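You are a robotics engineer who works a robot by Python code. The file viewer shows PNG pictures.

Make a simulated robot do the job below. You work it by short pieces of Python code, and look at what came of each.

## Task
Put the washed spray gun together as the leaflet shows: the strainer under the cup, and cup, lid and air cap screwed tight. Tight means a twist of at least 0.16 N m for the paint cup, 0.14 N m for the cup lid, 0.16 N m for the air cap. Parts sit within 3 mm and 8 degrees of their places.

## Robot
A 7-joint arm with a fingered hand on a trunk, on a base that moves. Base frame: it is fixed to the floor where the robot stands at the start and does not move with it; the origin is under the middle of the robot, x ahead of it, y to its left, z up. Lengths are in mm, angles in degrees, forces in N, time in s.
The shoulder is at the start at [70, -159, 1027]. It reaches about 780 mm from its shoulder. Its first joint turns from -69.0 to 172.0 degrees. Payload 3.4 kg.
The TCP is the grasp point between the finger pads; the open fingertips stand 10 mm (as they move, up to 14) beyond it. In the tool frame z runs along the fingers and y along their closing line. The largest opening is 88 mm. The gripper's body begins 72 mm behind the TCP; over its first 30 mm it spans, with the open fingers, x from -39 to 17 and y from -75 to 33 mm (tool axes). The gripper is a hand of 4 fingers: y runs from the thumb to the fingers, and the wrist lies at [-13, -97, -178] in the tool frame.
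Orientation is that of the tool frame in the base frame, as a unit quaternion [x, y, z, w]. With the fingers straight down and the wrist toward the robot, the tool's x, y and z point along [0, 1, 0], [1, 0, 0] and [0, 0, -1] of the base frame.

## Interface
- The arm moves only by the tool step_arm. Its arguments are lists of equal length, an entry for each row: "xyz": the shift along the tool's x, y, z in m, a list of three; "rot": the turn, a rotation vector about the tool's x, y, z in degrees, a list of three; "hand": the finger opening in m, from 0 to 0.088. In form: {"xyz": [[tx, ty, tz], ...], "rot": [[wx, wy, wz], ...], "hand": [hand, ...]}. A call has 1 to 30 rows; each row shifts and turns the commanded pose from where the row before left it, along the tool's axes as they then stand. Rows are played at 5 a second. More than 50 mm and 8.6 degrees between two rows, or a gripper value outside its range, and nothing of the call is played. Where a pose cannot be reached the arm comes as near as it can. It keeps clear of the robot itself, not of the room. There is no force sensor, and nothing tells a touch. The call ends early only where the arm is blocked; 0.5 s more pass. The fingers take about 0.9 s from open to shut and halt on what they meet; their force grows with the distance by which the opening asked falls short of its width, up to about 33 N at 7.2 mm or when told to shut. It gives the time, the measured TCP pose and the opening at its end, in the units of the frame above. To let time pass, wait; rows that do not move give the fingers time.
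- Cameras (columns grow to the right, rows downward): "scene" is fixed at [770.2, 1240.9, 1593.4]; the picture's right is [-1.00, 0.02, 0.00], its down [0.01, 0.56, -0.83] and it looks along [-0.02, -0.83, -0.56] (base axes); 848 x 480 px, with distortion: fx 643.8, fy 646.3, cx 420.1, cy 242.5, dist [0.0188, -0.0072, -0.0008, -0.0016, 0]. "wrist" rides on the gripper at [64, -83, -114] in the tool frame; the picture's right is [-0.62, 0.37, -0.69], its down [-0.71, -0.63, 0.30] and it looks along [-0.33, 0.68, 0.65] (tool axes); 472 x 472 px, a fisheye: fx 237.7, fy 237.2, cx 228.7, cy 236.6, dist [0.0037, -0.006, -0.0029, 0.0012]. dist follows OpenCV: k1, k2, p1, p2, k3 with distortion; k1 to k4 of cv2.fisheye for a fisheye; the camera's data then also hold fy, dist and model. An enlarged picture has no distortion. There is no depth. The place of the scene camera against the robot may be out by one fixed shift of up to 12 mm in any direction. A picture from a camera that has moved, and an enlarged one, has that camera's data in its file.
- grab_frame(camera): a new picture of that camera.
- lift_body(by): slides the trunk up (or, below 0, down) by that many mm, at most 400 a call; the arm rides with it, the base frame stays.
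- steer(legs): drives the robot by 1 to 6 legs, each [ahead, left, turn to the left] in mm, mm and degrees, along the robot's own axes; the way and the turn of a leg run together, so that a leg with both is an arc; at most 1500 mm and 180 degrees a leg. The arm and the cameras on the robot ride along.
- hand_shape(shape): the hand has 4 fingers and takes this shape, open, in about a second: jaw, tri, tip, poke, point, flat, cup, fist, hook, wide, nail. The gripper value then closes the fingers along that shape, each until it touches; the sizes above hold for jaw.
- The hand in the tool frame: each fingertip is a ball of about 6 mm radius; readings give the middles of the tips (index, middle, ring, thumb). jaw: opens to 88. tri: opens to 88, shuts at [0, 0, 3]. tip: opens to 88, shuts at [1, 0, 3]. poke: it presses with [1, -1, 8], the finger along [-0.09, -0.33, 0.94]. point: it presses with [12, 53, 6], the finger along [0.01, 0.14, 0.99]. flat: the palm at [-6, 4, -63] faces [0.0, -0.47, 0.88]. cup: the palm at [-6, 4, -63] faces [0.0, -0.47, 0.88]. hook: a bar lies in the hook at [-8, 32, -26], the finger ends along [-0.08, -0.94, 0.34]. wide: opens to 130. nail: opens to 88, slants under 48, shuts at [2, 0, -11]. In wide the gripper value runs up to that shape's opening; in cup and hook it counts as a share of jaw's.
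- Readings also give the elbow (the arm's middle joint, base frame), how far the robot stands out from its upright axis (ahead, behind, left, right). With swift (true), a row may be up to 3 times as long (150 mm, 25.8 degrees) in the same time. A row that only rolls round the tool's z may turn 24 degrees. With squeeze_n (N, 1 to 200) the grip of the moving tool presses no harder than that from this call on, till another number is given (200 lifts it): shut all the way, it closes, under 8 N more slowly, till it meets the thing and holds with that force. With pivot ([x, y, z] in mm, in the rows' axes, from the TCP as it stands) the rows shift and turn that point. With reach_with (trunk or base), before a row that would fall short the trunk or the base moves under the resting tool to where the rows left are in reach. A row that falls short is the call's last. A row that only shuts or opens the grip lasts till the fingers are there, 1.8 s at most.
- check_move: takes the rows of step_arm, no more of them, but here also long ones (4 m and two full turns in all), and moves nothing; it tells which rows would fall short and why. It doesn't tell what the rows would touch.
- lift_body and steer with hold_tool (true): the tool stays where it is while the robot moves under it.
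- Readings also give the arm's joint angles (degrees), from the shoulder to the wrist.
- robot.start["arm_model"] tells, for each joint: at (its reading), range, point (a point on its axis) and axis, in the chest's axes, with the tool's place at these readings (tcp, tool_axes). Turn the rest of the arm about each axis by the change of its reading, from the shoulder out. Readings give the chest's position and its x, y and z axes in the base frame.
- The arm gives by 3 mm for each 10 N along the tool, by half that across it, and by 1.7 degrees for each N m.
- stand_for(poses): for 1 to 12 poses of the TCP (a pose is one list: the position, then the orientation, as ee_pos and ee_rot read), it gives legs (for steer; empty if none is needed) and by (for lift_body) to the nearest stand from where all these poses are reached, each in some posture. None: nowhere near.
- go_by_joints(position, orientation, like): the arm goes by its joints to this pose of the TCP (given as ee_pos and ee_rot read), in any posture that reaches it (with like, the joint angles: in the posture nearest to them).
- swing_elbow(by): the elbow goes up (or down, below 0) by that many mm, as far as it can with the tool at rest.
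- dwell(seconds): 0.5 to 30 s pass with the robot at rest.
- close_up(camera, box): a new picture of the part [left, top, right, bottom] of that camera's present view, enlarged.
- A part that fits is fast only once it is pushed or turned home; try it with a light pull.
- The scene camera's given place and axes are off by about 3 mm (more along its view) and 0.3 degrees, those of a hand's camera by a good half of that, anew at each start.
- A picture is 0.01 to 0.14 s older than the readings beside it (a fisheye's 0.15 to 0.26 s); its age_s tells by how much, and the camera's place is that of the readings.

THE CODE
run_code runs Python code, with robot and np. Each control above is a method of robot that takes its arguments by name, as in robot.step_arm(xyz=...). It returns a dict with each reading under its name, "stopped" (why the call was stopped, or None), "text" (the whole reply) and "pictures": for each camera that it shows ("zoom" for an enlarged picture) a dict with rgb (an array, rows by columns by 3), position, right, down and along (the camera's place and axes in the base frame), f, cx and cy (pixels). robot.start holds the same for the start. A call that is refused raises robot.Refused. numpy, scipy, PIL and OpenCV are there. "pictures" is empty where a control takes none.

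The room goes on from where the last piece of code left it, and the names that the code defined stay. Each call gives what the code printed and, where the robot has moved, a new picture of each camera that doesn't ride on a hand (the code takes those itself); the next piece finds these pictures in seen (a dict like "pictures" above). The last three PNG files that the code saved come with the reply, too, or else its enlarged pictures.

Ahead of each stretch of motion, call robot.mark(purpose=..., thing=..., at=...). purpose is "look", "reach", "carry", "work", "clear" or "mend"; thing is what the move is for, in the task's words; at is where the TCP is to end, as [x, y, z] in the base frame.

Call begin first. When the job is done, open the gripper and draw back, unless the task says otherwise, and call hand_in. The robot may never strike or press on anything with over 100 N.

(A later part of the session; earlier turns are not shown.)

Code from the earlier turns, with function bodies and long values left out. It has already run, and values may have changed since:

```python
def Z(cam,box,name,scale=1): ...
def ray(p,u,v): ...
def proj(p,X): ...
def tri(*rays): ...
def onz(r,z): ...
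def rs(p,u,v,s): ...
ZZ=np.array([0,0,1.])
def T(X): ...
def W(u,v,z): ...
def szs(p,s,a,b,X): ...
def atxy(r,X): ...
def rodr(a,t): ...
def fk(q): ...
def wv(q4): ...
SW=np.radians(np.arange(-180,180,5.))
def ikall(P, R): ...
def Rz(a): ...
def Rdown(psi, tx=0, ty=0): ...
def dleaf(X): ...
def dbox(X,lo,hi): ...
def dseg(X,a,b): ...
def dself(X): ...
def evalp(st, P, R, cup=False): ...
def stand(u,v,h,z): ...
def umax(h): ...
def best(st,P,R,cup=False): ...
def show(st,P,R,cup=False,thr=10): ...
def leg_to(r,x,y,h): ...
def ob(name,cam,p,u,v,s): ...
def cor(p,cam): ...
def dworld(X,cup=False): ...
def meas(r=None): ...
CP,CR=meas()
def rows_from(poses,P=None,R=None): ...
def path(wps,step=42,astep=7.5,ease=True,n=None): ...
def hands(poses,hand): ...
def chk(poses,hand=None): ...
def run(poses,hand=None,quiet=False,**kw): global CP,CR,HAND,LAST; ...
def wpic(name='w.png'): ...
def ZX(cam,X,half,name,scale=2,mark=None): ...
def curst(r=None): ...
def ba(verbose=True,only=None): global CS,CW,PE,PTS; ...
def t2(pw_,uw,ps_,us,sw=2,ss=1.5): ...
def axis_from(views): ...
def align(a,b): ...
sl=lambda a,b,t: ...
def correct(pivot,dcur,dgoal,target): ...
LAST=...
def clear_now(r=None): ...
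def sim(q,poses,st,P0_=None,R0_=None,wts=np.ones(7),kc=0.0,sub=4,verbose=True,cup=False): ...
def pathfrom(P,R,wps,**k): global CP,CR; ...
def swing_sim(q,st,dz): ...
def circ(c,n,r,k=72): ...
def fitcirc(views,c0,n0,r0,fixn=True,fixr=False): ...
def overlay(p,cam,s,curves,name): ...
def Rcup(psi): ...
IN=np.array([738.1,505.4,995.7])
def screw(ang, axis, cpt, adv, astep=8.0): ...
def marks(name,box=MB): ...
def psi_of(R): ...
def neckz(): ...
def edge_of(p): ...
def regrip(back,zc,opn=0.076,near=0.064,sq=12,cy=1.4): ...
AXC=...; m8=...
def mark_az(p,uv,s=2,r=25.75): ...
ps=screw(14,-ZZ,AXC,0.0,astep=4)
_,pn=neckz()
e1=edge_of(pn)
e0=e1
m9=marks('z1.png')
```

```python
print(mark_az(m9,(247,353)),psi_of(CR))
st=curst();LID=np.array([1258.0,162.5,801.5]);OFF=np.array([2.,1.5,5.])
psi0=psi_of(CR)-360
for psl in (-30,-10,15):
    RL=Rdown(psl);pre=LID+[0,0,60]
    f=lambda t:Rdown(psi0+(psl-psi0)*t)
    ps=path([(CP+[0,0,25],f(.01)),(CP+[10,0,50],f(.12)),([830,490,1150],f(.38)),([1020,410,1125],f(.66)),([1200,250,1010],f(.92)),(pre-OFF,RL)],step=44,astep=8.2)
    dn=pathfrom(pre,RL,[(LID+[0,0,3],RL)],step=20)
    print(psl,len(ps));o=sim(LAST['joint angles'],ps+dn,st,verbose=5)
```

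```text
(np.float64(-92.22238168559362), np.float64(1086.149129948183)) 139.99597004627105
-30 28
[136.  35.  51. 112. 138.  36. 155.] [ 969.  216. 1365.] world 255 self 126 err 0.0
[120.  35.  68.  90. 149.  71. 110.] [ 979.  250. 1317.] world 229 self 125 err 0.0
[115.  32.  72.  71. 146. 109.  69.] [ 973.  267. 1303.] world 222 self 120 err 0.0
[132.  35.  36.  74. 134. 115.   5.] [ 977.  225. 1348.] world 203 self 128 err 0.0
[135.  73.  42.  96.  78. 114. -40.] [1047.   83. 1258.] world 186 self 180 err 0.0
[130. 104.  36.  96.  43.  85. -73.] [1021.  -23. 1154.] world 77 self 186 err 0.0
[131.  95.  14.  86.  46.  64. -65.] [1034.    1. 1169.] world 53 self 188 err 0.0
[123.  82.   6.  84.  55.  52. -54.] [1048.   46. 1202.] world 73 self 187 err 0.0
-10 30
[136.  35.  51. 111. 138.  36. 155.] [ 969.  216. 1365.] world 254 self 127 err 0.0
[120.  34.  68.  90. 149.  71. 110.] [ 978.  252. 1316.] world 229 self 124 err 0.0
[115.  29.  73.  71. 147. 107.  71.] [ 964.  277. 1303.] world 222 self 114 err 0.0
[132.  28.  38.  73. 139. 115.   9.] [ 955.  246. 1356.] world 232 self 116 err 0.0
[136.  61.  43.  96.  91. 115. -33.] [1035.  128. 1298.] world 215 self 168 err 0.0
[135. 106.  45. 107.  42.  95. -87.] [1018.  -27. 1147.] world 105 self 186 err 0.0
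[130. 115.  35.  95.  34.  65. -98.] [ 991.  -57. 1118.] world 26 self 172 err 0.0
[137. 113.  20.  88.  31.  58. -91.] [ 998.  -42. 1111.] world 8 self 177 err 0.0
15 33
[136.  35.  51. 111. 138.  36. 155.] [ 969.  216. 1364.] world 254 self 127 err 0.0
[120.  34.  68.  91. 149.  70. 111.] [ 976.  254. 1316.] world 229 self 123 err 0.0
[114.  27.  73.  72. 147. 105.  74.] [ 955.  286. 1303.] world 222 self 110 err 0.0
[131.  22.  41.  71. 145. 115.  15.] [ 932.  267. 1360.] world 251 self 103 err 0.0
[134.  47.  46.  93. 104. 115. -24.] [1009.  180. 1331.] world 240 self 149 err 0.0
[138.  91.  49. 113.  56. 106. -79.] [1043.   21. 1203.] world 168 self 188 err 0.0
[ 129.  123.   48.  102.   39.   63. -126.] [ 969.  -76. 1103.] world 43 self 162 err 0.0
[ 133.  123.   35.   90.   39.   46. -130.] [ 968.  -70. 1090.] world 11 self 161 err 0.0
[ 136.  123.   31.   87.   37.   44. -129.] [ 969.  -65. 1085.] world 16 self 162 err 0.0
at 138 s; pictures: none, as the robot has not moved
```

```python
HP=np.array([[0,50,5],[0,-50,5],[0,0,10],[-23,40,-30],[10,45,-45],[-35,25,-75],[64,-83,-114],[-10,-50,-115]],float)
def jline(q0,q1,st,n=16,cup=True,verbose=2):
    Rb=Rz(st[2]);o=np.array([st[0],st[1],st[3]]);out=[]
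    for i,t in enumerate(np.linspace(0,1,n+1)):
        q=np.array(q0)*(1-t)+np.array(q1)*t;p,Rr,psj,ax=fk(q);Jw=psj@Rb.T+o;tt=np.linspace(0,1,10)[:,None]
        pts=np.vstack([Jw[1]+tt[4:]*(Jw[3]-Jw[1]),Jw[3]+tt*(Jw[5]-Jw[3])]);P=Rb@p+o;Rw=Rb@Rr;h=P+HP@Rw.T
        out.append((dworld(pts,cup).min(),dworld(h,cup).min()))
        if verbose and i%verbose==0: print('  ',P.round(),'z',Rw[:,2].round(2),'psi',round(psi_of(Rw)),'elbow',Jw[3].round(),'arm',round(out[-1][0]),'hand',round(out[-1][1]))
    return np.array(out).min(0)
def iksw(st,P,R,sw,br):
    q,E,mg,cs,cw=evalp(st,P,R);k=np.abs(np.degrees(SW)-sw).argmin();return q[br,k]
P,R=meas()
up=pathfrom(P,R,[(P+[0,0,55],R)],step=20);q0=sim(LAST['joint angles'],up,st,verbose=0)[-1][0];print(q0.round())
for psl,sw,br in [(-10,0,1),(-10,10,1),(10,10,1),(10,-20,0),(30,-20,0),(30,10,1)]:
    RL=Rdown(psl);pre=LID+[0,0,75];q1=iksw(st,pre,RL,sw,br);print(psl,sw,br,q1.round())
    print(jline(q0,q1,st,verbose=4));sim(q1,pathfrom(pre,RL,[(LID+[0,0,3],RL)],step=20),st,verbose=20)
```

```text
[139.  35.  53. 109. 141.  41. 156.]
-10 0 1 [137.  48. -39.  97.  43.  18. -25.]
   [ 737.  506. 1143.] z [-0.  0. -1.] psi 141 elbow [ 967.  205. 1375.] arm 212 hand 3
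   [ 942.  531. 1042.] z [ 0.54  0.37 -0.75] psi 165 elbow [ 985.  196. 1358.] arm 207 hand 114
   [1111.  476.  976.] z [ 0.56  0.68 -0.47] psi -129 elbow [1002.  182. 1341.] arm 209 hand 102
   [1212.  354.  917.] z [ 0.22  0.67 -0.71] psi -52 elbow [1016.  164. 1327.] arm 169 hand 73
   [1258.  162.  877.] z [ 0. -0. -1.] psi -10 elbow [1026.  143. 1315.] arm 115 hand 81
[115.     2.74]
[136.  50. -37.  96.  42.  19. -25.] [1030.  140. 1306.] world 112 self 164 err 0.0
[122.  59. -23.  88.  39.  23. -26.] [1047.  128. 1251.] world 89 self 173 err 0.0
-10 10 1 [145.  54. -38.  97.  50.  23. -40.]
   [ 737.  506. 1143.] z [-0.  0. -1.] psi 141 elbow [ 967.  205. 1375.] arm 212 hand 3
   [ 946.  531. 1057.] z [ 0.53  0.4  -0.75] psi 166 elbow [ 988.  186. 1360.] arm 220 hand 119
   [1117.  475.  997.] z [ 0.55  0.7  -0.47] psi -128 elbow [1006.  164. 1344.] arm 221 hand 97
   [1218.  352.  932.] z [ 0.21  0.67 -0.71] psi -52 elbow [1021.  137. 1328.] arm 176 hand 69
   [1258.  162.  877.] z [ 0. -0. -1.] psi -10 elbow [1031.  109. 1312.] arm 113 hand 81
[112.8    2.74]
[143.  56. -37.  96.  49.  24. -40.] [1035.  106. 1302.] world 108 self 171 err 0.0
[130.  68. -20.  88.  43.  29. -42.] [1050.   87. 1243.] world 80 self 181 err 0.0
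10 10 1 [151.  57. -46.  97.  10.  15. -22.]
   [ 737.  506. 1143.] z [-0.  0. -1.] psi 141 elbow [ 967.  205. 1375.] arm 212 hand 3
   [ 976.  540. 1068.] z [ 0.61  0.45 -0.65] psi 161 elbow [ 988.  180. 1362.] arm 229 hand 147
   [1155.  483. 1027.] z [ 0.56  0.77 -0.29] psi -106 elbow [1007.  151. 1347.] arm 219 hand 70
   [1241.  360.  958.] z [ 0.17  0.75 -0.63] psi -35 elbow [1022.  120. 1330.] arm 171 hand 31
   [1258.  162.  877.] z [ 0. -0. -1.] psi 10 elbow [1031.   87. 1312.] arm 94 hand 75
[94.47  2.74]
[149.  59. -44.  96.  10.  16. -22.] [1035.   86. 1303.] world 91 self 175 err 0.0
[135.  69. -29.  88.  10.  19. -27.] [1049.   76. 1246.] world 65 self 182 err 0.0
10 -20 0 [ 126.   41.  -46.   97.  141.  -22. -130.]
   [ 737.  506. 1143.] z [-0.  0. -1.] psi 141 elbow [ 967.  205. 1375.] arm 212 hand 3
   [ 895.  543. 1023.] z [ 0.33  0.5  -0.8 ] psi 173 elbow [ 982.  209. 1353.] arm 192 hand 73
   [1049.  497.  934.] z [ 0.27  0.83 -0.48] psi -137 elbow [ 997.  206. 1332.] arm 185 hand 111
   [1166.  365.  878.] z [-0.08  0.75 -0.66] psi -38 elbow [1010.  198. 1315.] arm 146 hand 65
   [1258.  162.  877.] z [ 0. -0. -1.] psi 10 elbow [1019.  187. 1304.] arm 100 hand 75
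[100.36   2.74]
[ 123.   41.  -45.   96.  143.  -22. -130.] [1022.  190. 1294.] world 97 self 153 err 0.0
[ 108.   45.  -35.   88.  150.  -25. -133.] [1033.  197. 1237.] world 87 self 156 err 0.0
30 -20 0 [ 127.   45.  -49.   93.  117.  -32. -127.]
   [ 737.  506. 1143.] z [-0.  0. -1.] psi 141 elbow [ 967.  205. 1375.] arm 212 hand 3
   [ 918.  556. 1030.] z [ 0.39  0.56 -0.74] psi 172 elbow [ 986.  204. 1351.] arm 203 hand 97
   [1082.  507.  950.] z [ 0.26  0.9  -0.36] psi -128 elbow [1003.  196. 1329.] arm 190 hand 120
   [1186.  369.  891.] z [-0.17  0.76 -0.63] psi -20 elbow [1018.  182. 1310.] arm 146 hand 73
   [1258.  162.  877.] z [ 0. -0. -1.] psi 30 elbow [1028.  165. 1298.] arm 91 hand 74
[91.01  2.74]
[ 125.   47.  -47.   92.  118.  -32. -128.] [1031.  164. 1289.] world 88 self 161 err 0.0
[ 112.   53.  -34.   84.  125.  -31. -136.] [1045.  155. 1238.] world 74 self 168 err 0.0
30 10 1 [156.  60. -52.  93. -59.  13.  26.]
   [ 737.  506. 1143.] z [-0.  0. -1.] psi 141 elbow [ 967.  205. 1375.] arm 212 hand 3
   [1019.  552. 1090.] z [ 0.73  0.46 -0.5 ] psi 150 elbow [ 990.  175. 1363.] arm 241 hand 151
   [1201.  498. 1082.] z [ 0.57  0.82 -0.01] psi -37 elbow [1010.  141. 1347.] arm 205 hand 27
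   [1262.  381.  998.] z [ 0.09  0.86 -0.51] psi -16 elbow [1024.  104. 1327.] arm 171 hand -10
   [1258.  162.  877.] z [ 0. -0. -1.] psi 30 elbow [1032.   68. 1306.] arm 85 hand 74
[ 85.06 -12.25]
[153.  61. -50.  92. -57.  14.  24.] [1036.   71. 1297.] world 81 self 177 err 0.0
[135.  70. -34.  84. -50.  15.  15.] [1049.   69. 1243.] world 57 self 183 err 0.0
at 138 s; pictures: none, as the robot has not moved
```

```python
def jposes(q0,q1,st,n):
    Rb=Rz(st[2]);o=np.array([st[0],st[1],st[3]]);out=[]
    for t in np.linspace(0,1,n+1)[1:]:
        p,Rr,_,_=fk(np.array(q0)*(1-t)+np.array(q1)*t);out.append((Rb@p+o,Rb@Rr))
    return out
up=pathfrom(P,R,[(P+[0,0,80],R)],step=20);q0=sim(LAST['joint angles'],up,st,verbose=0)[-1][0];print(q0.round())
def devi(ps,a,b): return max(dseg(p,a,b) for p,_ in ps)
for psl,sw,br in [(-10,0,1),(-10,-20,1),(-30,0,1),(-30,-20,1)]:
    RL=Rdown(psl);pre=LID+[0,0,75];q1=iksw(st,pre,RL,sw,br);jp=jposes(q0,q1,st,30);print(psl,sw,br,q1.round(),'dev',devi(jp,up[-1][0],pre))
    sim(q0,jp+pathfrom(pre,RL,[(LID+[0,0,3],RL)],step=20),st,verbose=10)
```

```text
[141.  35.  55. 107. 143.  45. 156.]
-10 0 1 [137.  48. -39.  97.  43.  18. -25.] dev 189.7770334494132
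[140.  36.  53. 107. 138.  44. 151.] [ 969.  200. 1375.] world 261 self 129 err 0.0
[134.  48.  31. 103.  97.  43.  92.] [1014.  174. 1323.] world 236 self 152 err 0.0
[141.  57.  -2. 100.  68.  38.  21.] [1035.  122. 1300.] world 174 self 169 err 0.0
[136.  51. -37.  96.  43.  19. -26.] [1031.  138. 1306.] world 112 self 165 err 0.0
[122.  60. -22.  88.  39.  24. -27.] [1048.  125. 1250.] world 88 self 174 err 0.0
-10 -20 1 [124.  37. -43.  97.   2.  11.  31.] dev 198.77579872642542
[140.  36.  52. 107. 138.  44. 152.] [ 967.  202. 1376.] world 261 self 128 err 0.0
[134.  38.  22. 103.  89.  35. 110.] [ 992.  208. 1339.] world 214 self 137 err 0.0
[129.  38. -12. 100.  46.  22.  65.] [1004.  207. 1319.] world 163 self 142 err 0.0
[122.  38. -41.  96.   4.  12.  29.] [1014.  208. 1295.] world 115 self 146 err 0.0
[107.  41. -32.  88.   7.  15.  30.] [1026.  212. 1240.] world 102 self 151 err 0.0
-30 0 1 [132.  46. -33.  93.  82.  25. -44.] dev 172.5525960795277
[140.  36.  53. 106. 139.  45. 151.] [ 970.  201. 1374.] world 260 self 129 err 0.0
[129.  50.  38. 102. 106.  48.  90.] [1019.  179. 1309.] world 230 self 153 err 0.0
[132.  65.  14.  97.  80.  52.  17.] [1046.  111. 1266.] world 170 self 175 err 0.0
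[149.  66. -27.  92.  68.  45. -51.] [1042.   74. 1277.] world 119 self 180 err 0.0
[124.  75.  -2.  84.  60.  47. -49.] [1051.   70. 1219.] world 84 self 184 err 0.0
-30 -20 1 [121.  34. -39.  93.  96.  11. -43.] dev 175.70714120178667
[139.  36.  53. 106. 139.  44. 151.] [ 970.  204. 1373.] world 259 self 129 err 0.0
[125.  47.  37. 102. 107.  44.  93.] [1017.  196. 1300.] world 214 self 150 err 0.0
[126.  62.  13.  97.  81.  47.  21.] [1045.  129. 1262.] world 154 self 172 err 0.0
[144.  61. -27.  92.  71.  41. -49.] [1041.   94. 1286.] world 124 self 176 err 0.0
[122.  69.  -8.  84.  64.  41. -45.] [1052.   95. 1231.] world 93 self 180 err 0.0
at 138 s; pictures: none, as the robot has not moved
```

```python
RL=Rdown(-10);pre=LID+[0,0,62];q1=iksw(st,pre,RL,-5,1);jp=jposes(q0,q1,st,10)
OFF=np.array([2.,1.5,4.5])
wps=[(CP+[0,0,30],CR),(CP+[6,2,66],CR)]+[(p-OFF,q) for p,q in jp[:-1]]+[(pre-OFF,RL)]
ps=path(wps,step=46,astep=8.3);print(len(ps))
for p,q in ps[:8]: print(p.round(),dworld(p+OFF+HP@q.T).min().round(),(p+OFF+HP@q.T)[:,2].min().round())
o=sim(LAST['joint angles'],ps,st,verbose=6)
print(min(dworld(p+OFF+HP@q.T).min() for p,q in ps))
xyz,rot=rows_from(ps);print(np.linalg.norm(xyz,axis=1).max(),np.linalg.norm(rot,axis=1).max())
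c=chk(ps[:30])
```

```text
33
[ 735.  505. 1105.] 102.0 1100.0
[ 743.  507. 1149.] 146.0 1144.0
[ 775.  518. 1146.] 145.0 1141.0
[ 804.  526. 1123.] 124.0 1118.0
[ 835.  533. 1101.] 111.0 1091.0
[ 869.  537. 1082.] 116.0 1069.0
[ 902.  538. 1068.] 130.0 1050.0
[ 934.  537. 1054.] 137.0 1032.0
[138.  34.  49. 112. 138.  34. 158.] [ 966.  214. 1370.] world 257 self 126 err 0.0
[136.  40.  41. 105. 115.  41. 126.] [ 990.  198. 1349.] world 248 self 138 err 0.0
[133.  47.  24. 103.  90.  39.  88.] [1014.  180. 1319.] world 217 self 151 err 0.0
[134.  51.   6. 100.  72.  35.  50.] [1027.  158. 1306.] world 183 self 160 err 0.0
[134.  48. -16.  98.  57.  25.  18.] [1025.  159. 1308.] world 152 self 159 err 0.0
[129.  45. -35.  96.  35.  16.  -3.] [1025.  169. 1302.] world 118 self 157 err 0.0
[129.  46. -37.  96.  30.  16.  -7.] [1027.  168. 1299.] world 110 self 158 err 0.0
63.29784848823124
0.04436053058930151 8.085797077091229
30 every row is in reach
fingertips at the last pose, as now bent (base frame): [[1281.0, 213.0, 870.0], [1276.0, 198.0, 867.0], [1240.0, 185.0, 923.0], [1223.0, 224.0, 872.0]]
at 138 s; pictures: scene
```

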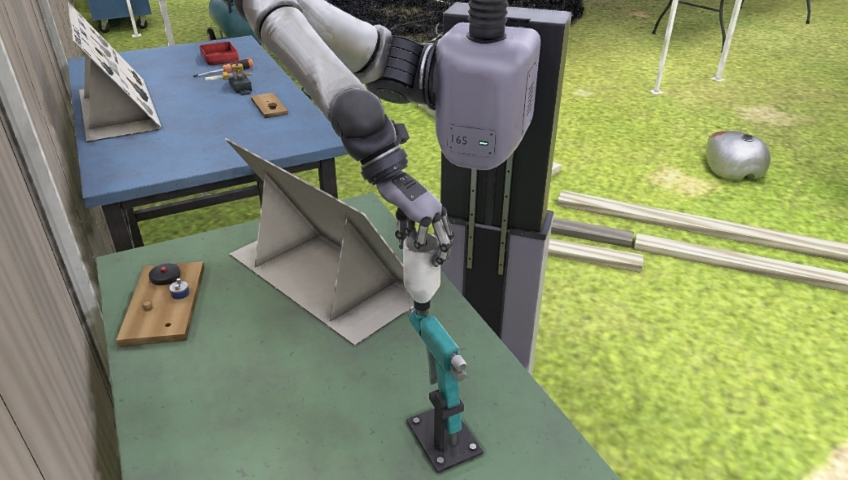

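```python
robot.mark(purpose='clear',thing='paint cup',at=[740.,506.,1155.])
run([(CP,CR)],0.076,quiet=True)
pu=CP+[0,0,66]
run([(CP+[0,0,z],CR) for z in (10,35,58,66)],0.076)
robot.mark(purpose='reach',thing='cup lid',at=[float(x) for x in LID+[0,0,3]])
ps=path([(p-OFF,q) for p,q in jp[:-1]]+[(pre-OFF,RL)],step=46,astep=8.3,n=30)
xyz,rot=rows_from(ps);print(np.linalg.norm(xyz,axis=1).max(),np.linalg.norm(rot,axis=1).max())
if np.linalg.norm(rot,axis=1).max()>8.55: ps=path([(p-OFF,q) for p,q in jp[:-1]]+[(pre-OFF,RL)],step=46,astep=8.3)
for p,q in ps[:5]: print(p.round(),(p+OFF+HP@q.T)[:,2].min().round())
if chk(ps[:30])['text'].startswith('every'):
    run(ps,0.08);print(LAST['fingertips']);clear_now()
    pa=ZX('wrist',LID,60,'z1.png',2)
    pq2=ZX('scene',LID+[-10,20,15],32,'z2.png',1.5)
    pq3=ZX('scene',IN+[0,0,55],60,'z3.png',1.5)
```

```text
t 140.4 pos [ 737.2  504.1 1088.2] err [ 1.79 -0.77  7.35] rot err [ 0.06  0.15 -0.05] w 74.9 q [136.2, 34.0, 48.0, 113.1, 136.2, 31.6, 157.5] elbow [964.6, 216.8, 1364.7] chest z 1202.5  {"joints allow a turn about the tool's z of": [30.0, -350.0]}
t 141.6 pos [ 736.4  503.6 1154.2] err [ 0.99 -1.27  7.35] rot err [ 0.06  0.15 -0.05] w 74.8 q [140.9, 35.1, 53.2, 108.8, 141.4, 41.8, 157.2] elbow [965.5, 199.1, 1382.2] chest z 1202.5  {"joints allow a turn about the tool's z of": [20.0, -350.0]}
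0.04022771264775151 8.48938584401296
[ 755.  511. 1139.] 1134.0
[ 790.  522. 1125.] 1120.0
[ 826.  531. 1108.] 1100.0
[ 861.  536. 1090.] 1078.0
[ 896.  538. 1072.] 1055.0
30 every row is in reach
fingertips at the last pose, as now bent (base frame): [[1304.0, 160.0, 865.0], [1301.0, 145.0, 865.0], [1249.0, 141.0, 915.0], [1215.0, 168.0, 866.0]]
t 148.9 pos [1258.5  160.1  868.5] err [ 2.5 -0.9  9.5] rot err [ 0.31 -0.19  0.02] w 78.9 q [132.4, 46.2, -38.7, 96.6, 34.2, 16.1, -12.7] elbow [1024.9, 157.8, 1305.0] chest z 1201.7  {"joints allow a turn about the tool's z of": [110.0, -30.0]}
[[7.9, 45.2, 3.2], [-8.1, 46.7, 3.4], [-20.7, -6.2, -47.1], [-0.3, -47.1, 2.7]]
axis dist to leaflet: upper 231.0 fore 113.0 wrist 119.0 elbow [1027.  159. 1307.] wrist [1161.  165. 1046.]
at 149 s; pictures: scene, z1.png, z2.png, z3.png
```

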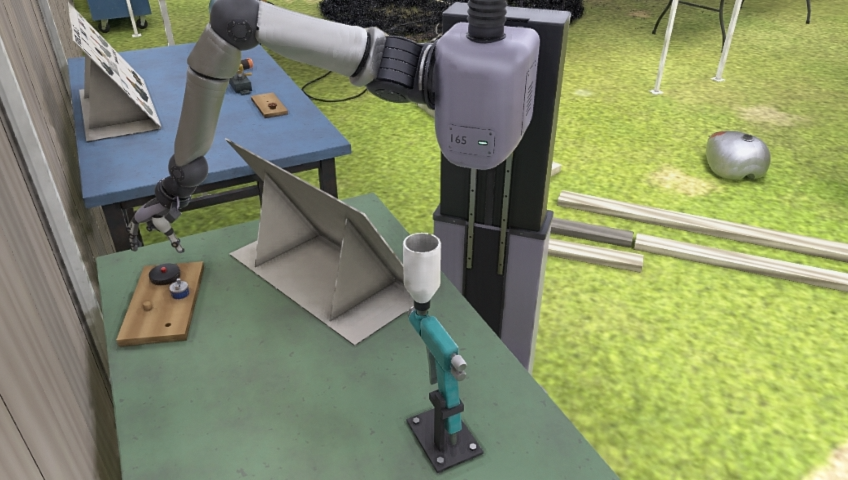

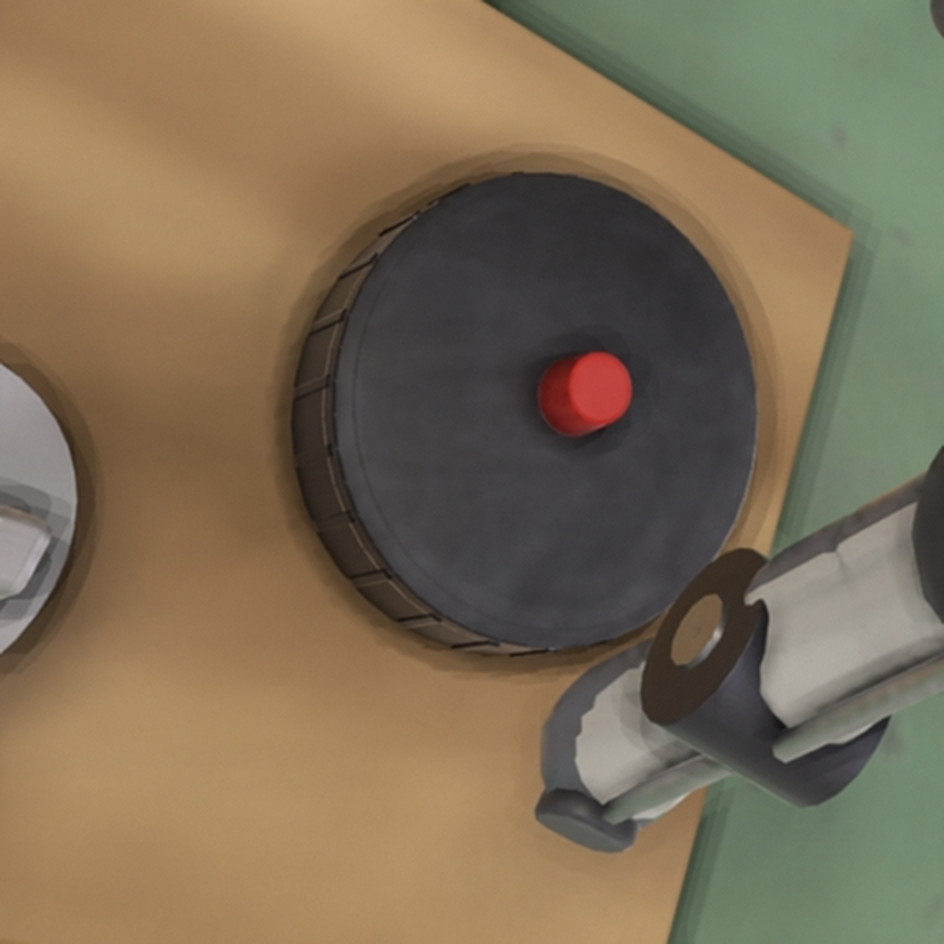

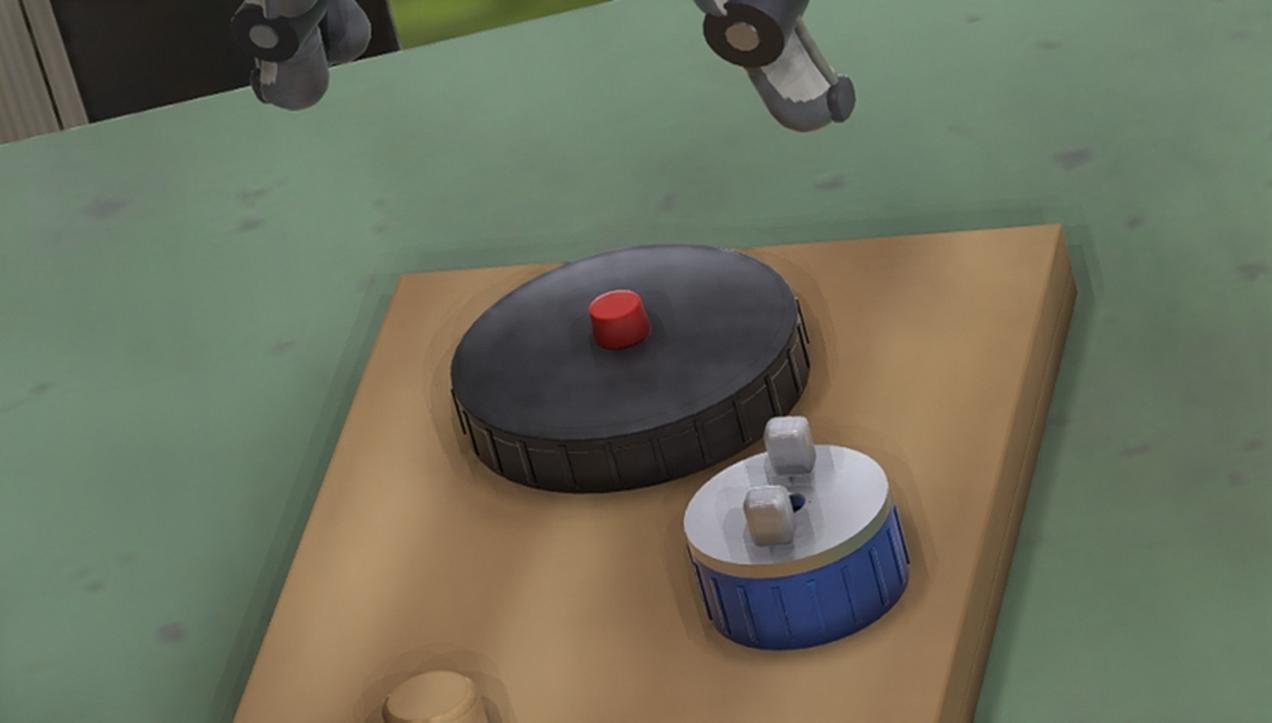

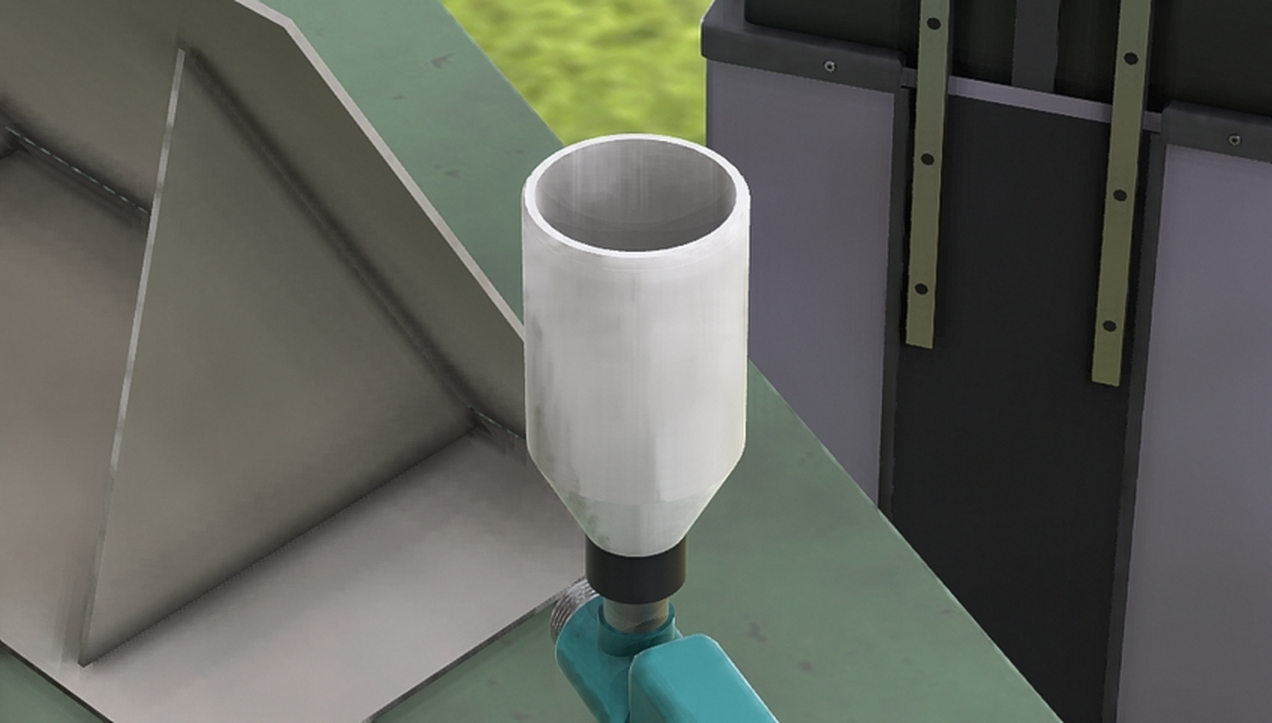

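```python
lt=fitcirc([(pa,'w',2,[(335,410),(350,305),(420,215),(540,173),(660,213),(735,310),(757,420),(735,520),(560,648),(440,612),(365,530)]),(pq2,'s',1.5,[(451,378),(500,298),(670,245),(770,268),(798,305),(760,375),(650,428),(560,438),(480,420)])],LID+[0,0,6],ZZ,29.5)
lb=fitcirc([(pa,'w',2,[(293,420),(305,345),(305,505),(350,578),(420,635)]),(pq2,'s',1.5,[(470,447),(520,482),(590,492),(680,478),(750,446),(808,375)])],LID-[0,0,6],ZZ,29.5)
print(t2(pa,(600,389),pq2,(615,304)))
cr=fitcirc([(pq3,'s',1.5,[(537,196),(637,139),(736,196),(637,251),(570,155),(705,236)])],np.r_[IN[:2],1097],ZZ,22.85,fixr=True)
o,d=rs(cor(pq3,'s'),636.5,194,1.5);print(o+d*(IN[1]-o[1])/d[1])
```

```text
c [1259.05  161.85  806.43] n [-0. -0.  1.] r 29.93 rms 0.47
c [1258.9   161.53  793.79] n [-0. -0.  1.] r 29.51 rms 0.34
(array([1258.73,  161.98,  814.63]), [0.63, 0.63])
c [ 737.86  507.58 1100.11] n [0. 0. 1.] r 22.85 rms 0.1
[ 737.84  505.4  1098.7 ]
at 149 s; pictures: none, as the robot has not moved
```

```python
P,R=meas();OFF=P-CP+[0,.3,0];LID=np.array([1258.7,162.0,800.5])
G=np.array([LID[0],LID[1],806.0])+R@[0,1.0,0]
ps=path([(G-OFF,CR)],step=16)
o=sim(LAST['joint angles'],ps,curst(),verbose=9)
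run(ps,np.linspace(0.08,0.073,len(ps)));print(LAST['fingertips']);clear_now()
pa=ZX('wrist',LID,85,'z1.png',2)
pq2=ZX('scene',LID+[0,0,10],32,'z2.png',1.5)
```

```text
[129.  48. -36.  95.  34.  18. -13.] [1032.  157. 1295.] world 107 self 161 err 0.0
[116.  54. -23.  87.  33.  21. -13.] [1046.  153. 1245.] world 92 self 168 err 0.0
t 150.5 pos [1260.1  161.5  805.1] err [ 2.92 -0.93  8.6 ] rot err [ 0.31 -0.19  0.02] w 71.8 q [117.8, 53.6, -25.5, 87.9, 33.1, 19.9, -12.7] elbow [1040.4, 155.0, 1253.1] chest z 1201.7  {"joints allow a turn about the tool's z of": [10.0, -40.0]}
[[6.8, 41.5, 3.6], [-7.5, 42.1, 2.2], [-20.7, -6.2, -47.1], [-0.3, -42.2, 2.0]]
axis dist to leaflet: upper 198.0 fore 95.0 wrist 135.0 elbow [1044.  153. 1252.] wrist [1162.  166.  983.]
at 151 s; pictures: scene, z1.png, z2.png
```

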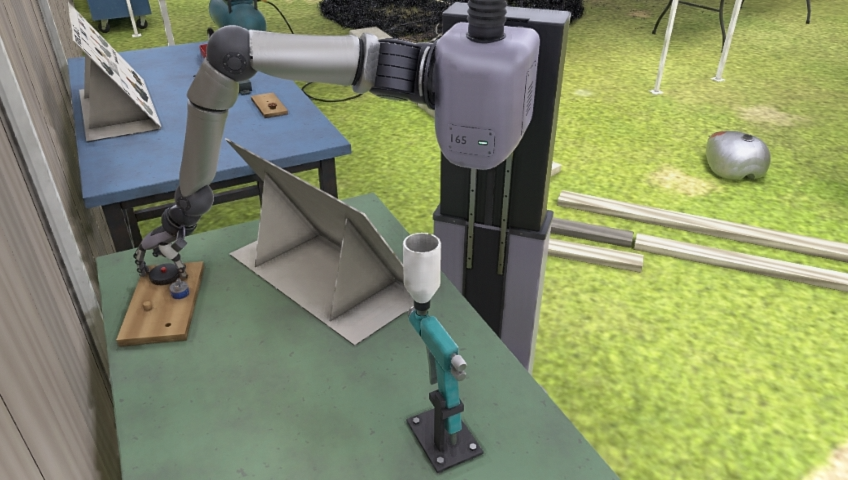

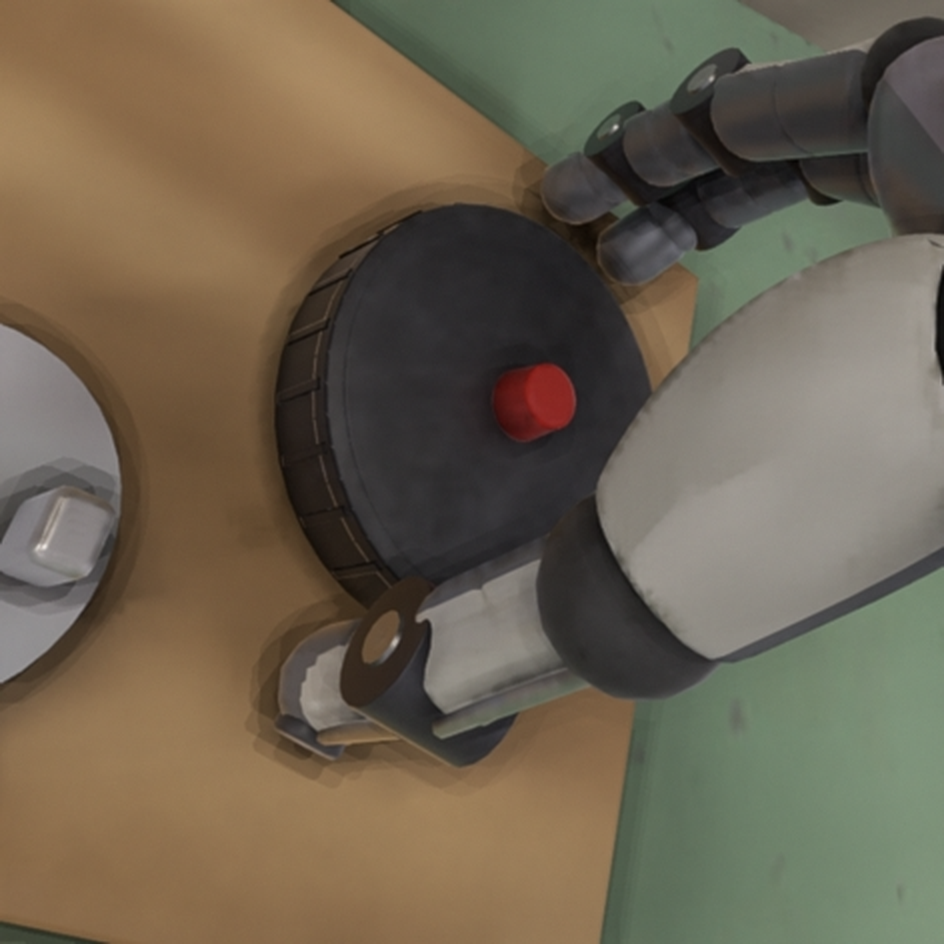

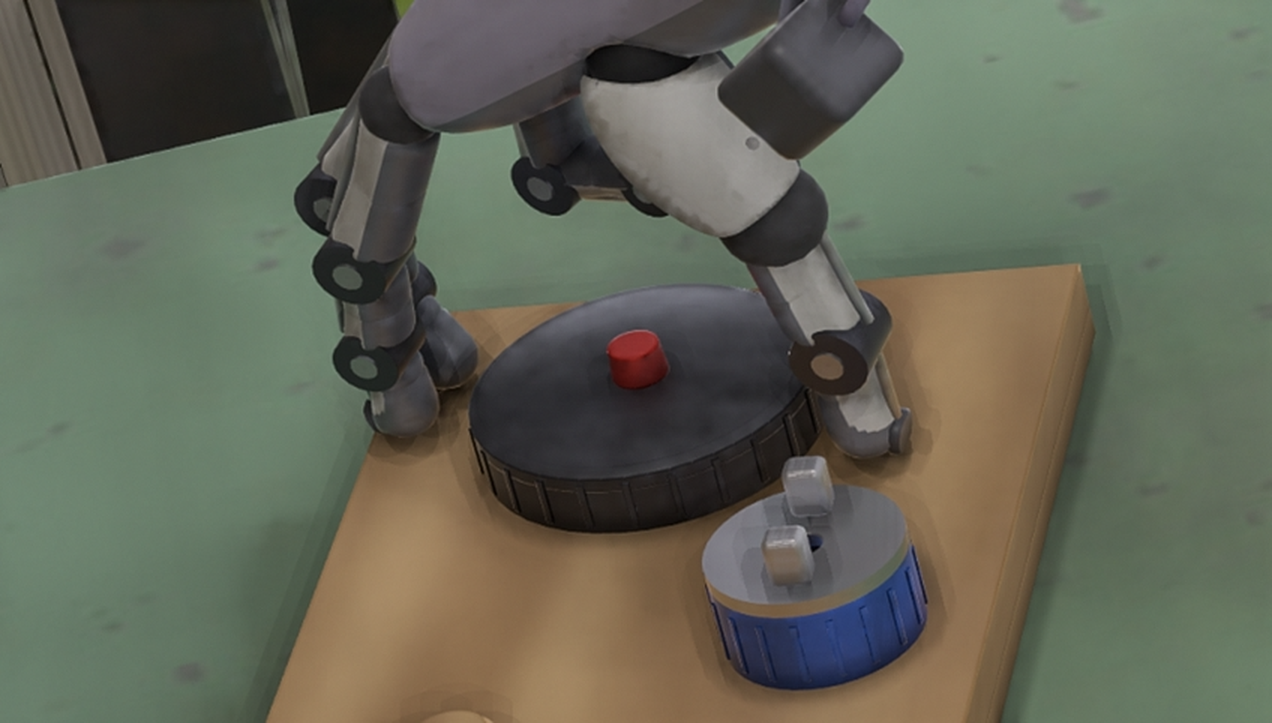

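```python
run([(CP+[-0.5,0,-0.4],CR)],0.068,quiet=True)
run([(CP,CR)],0.0,squeeze_n=12);print(LAST['fingertips'])
robot.mark(purpose='carry',thing='cup lid',at=[738.,505.,1105.])
p0=CP.copy()
run([(p0+[0,0,z],CR) for z in (2,6,14,26,38,45)]);print(LAST['fingertips'])
P,R=meas()
pa=ZX('wrist',P+[0,0,-3],85,'z1.png',2)
pq2=ZX('scene',P+[0,0,-3],32,'z2.png',1.5)
```

```text
t 151.4 pos [1259.3  162.8  806.3] err [ 2.62  0.37 10.2 ] rot err [ 0.31 -0.19  0.02] w 67.0 q [118.0, 53.6, -25.6, 88.1, 33.0, 20.0, -12.6] elbow [1040.4, 155.0, 1253.1] chest z 1201.7  {"joints allow a turn about the tool's z of": [10.0, -40.0]}
t 152.8 pos [1259.1  162.9  806.5] err [ 2.42  0.47 10.4 ] rot err [ 0.31 -0.19  0.02] w 54.0 q [118.0, 53.6, -25.6, 88.2, 33.0, 20.0, -12.6] elbow [1040.4, 155.0, 1253.1] chest z 1201.7  {"joints allow a turn about the tool's z of": [10.0, -40.0]}
[[6.4, 33.2, 2.7], [-8.0, 32.5, 3.4], [-20.4, -6.1, -50.6], [-0.2, -32.7, 2.8]]
t 154.5 pos [1260.3  161.3  850.8] err [ 3.62 -1.13  9.7 ] rot err [ 0.31 -0.19  0.02] w 54.0 q [128.3, 49.0, -34.8, 94.0, 33.9, 17.6, -12.9] elbow [1033.9, 155.3, 1289.7] chest z 1206.0  {"joints allow a turn about the tool's z of": [10.0, -40.0]}
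[[6.4, 33.2, 2.7], [-8.3, 33.8, 2.1], [-20.7, -4.5, -55.5], [-0.2, -32.7, 2.8]]
at 155 s; pictures: scene, z1.png, z2.png
```

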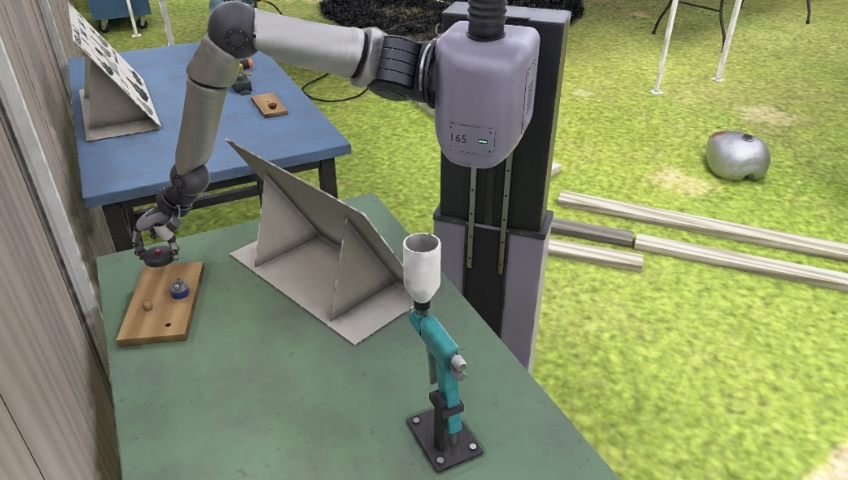

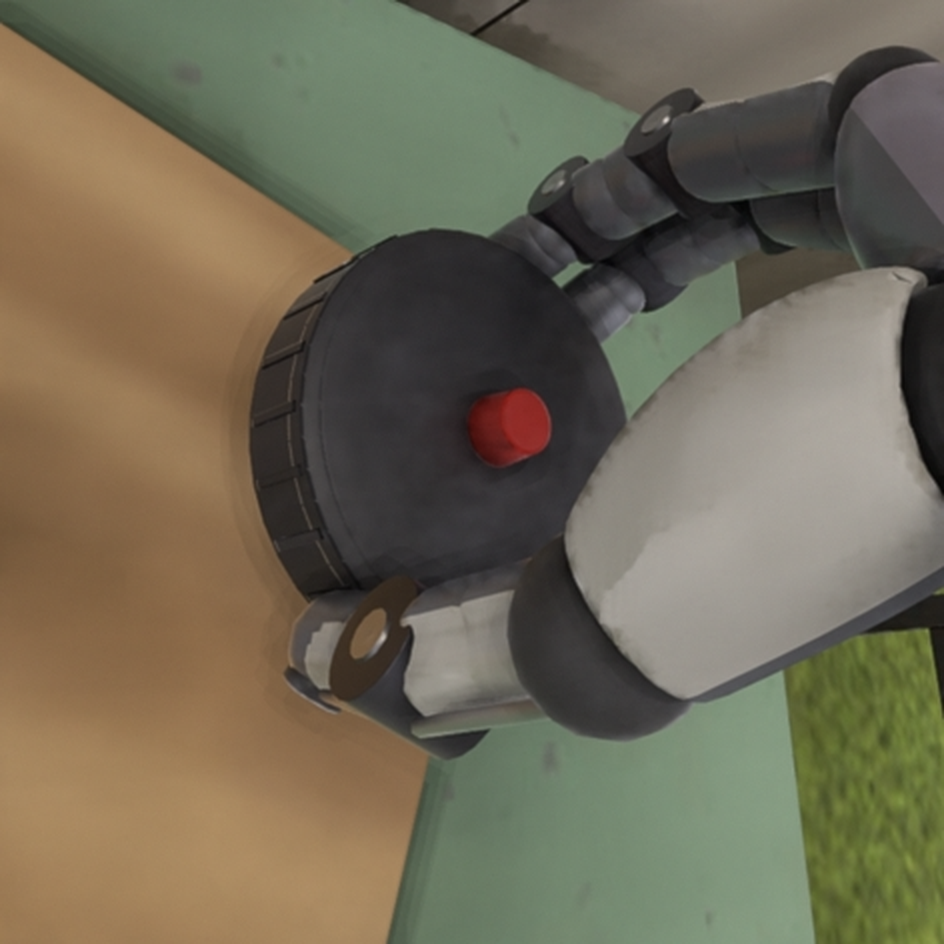

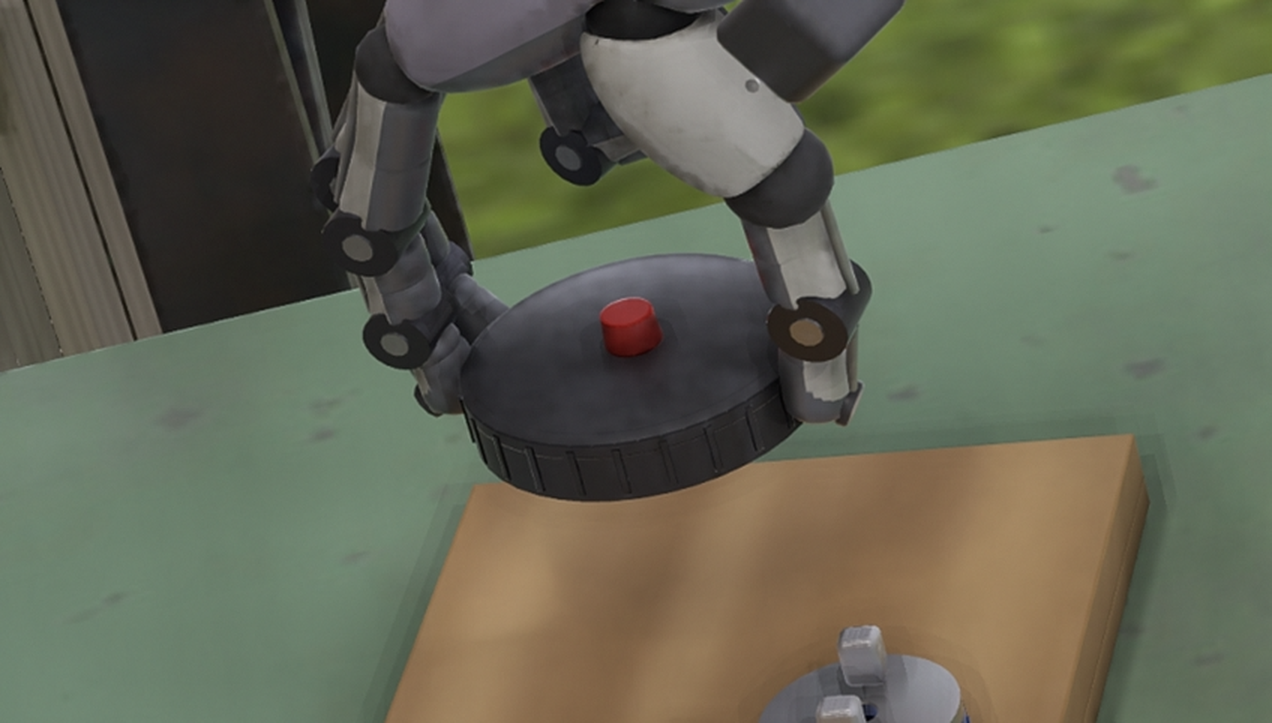

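```python
lt=fitcirc([(pa,'w',2,[(302,420),(310,335),(345,270),(430,229),(500,244),(570,297),(610,365),(625,410),(316,510),(355,582)]),(pq2,'s',1.5,[(461,385),(510,308),(600,264),(680,254),(740,262),(660,433),(570,446),(490,427),(750,398)])],P+[0,0,1],ZZ,29.9,fixn=False)
print(R.T@(lt[0]-P),R.T@lt[1],np.degrees(np.arccos(lt[1][2])))
plug=t2(pa,(526,421),pq2,(627,312));print(plug)
overlay(pa,'w',2,[circ(lt[0],lt[1],lt[2]),circ(lt[0]-12*lt[1],lt[1],lt[2])],'z1.png')
overlay(pq2,'s',1.5,[circ(lt[0],lt[1],lt[2]),circ(lt[0]-12*lt[1],lt[1],lt[2])],'z2.png')
st=curst();RIM=np.array([738.0,505.4,1098.3]);OFF=np.array([2.,0,8.])
R1=Rdown(118);tgt=RIM+[0,0,26]
for mid in ([([1215,270,960],Rdown(5)),([1030,440,1110],Rdown(50)),([820,505,1150],Rdown(102))],):
    ps=path(mid+[(tgt-OFF,R1)],step=44,astep=8)
    o=sim(LAST['joint angles'],ps,st,verbose=3);c=chk(ps)
```

```text
c [1257.18  164.51  852.85] n [0.01 0.01 1.  ] r 29.46 rms 0.52
[ 2.63 -3.62 -2.04] [ 0.02  0.01 -1.  ] 0.8400149226795417
(array([1257.35,  164.47,  860.48]), [0.52, 0.52])
[129.  47. -34.  96.  34.  18. -13.] [1029.  165. 1301.] world 115 self 159 err 0.0
[139.  27. -38. 106.  37.  10. -15.] [ 968.  209. 1375.] world 170 self 127 err 0.0
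[149.  11. -35. 114.  36.   2. -18.] [ 894.  223. 1427.] world 217 self 98 err 0.0
[159.   0. -25. 119.  32.  -7. -22.] [ 830.  206. 1459.] world 256 self 82 err 0.0
[168.  -1. -13. 118.  27. -16. -29.] [ 803.  176. 1474.] world 292 self 80 err 0.0
[170. -15. -10. 116.  60. -33. -65.] [ 736.  191. 1469.] world 308 self 58 err 0.0
[170. -22.   1. 118.  74. -41. -85.] [ 700.  203. 1456.] world 275 self 44 err 10.6
[170. -16.  11. 119.  71. -34. -88.] [ 722.  197. 1464.] world 268 self 52 err 0.0
21 would fall short: row 17, 18, 19 (row 17: the arm would meet the robot's body; short by 31.0 mm and 7.0 degrees; another posture of the arm reaches the last pose; with reach_with the robot looks for a place from which the rows are in reach)
fingertips at the last pose, as now bent (base frame): [[717.0, 531.0, 1120.0], [730.0, 539.0, 1120.0], [759.0, 512.0, 1178.0], [754.0, 476.0, 1120.0]]
at 155 s; pictures: scene, z1.png, z2.png
```

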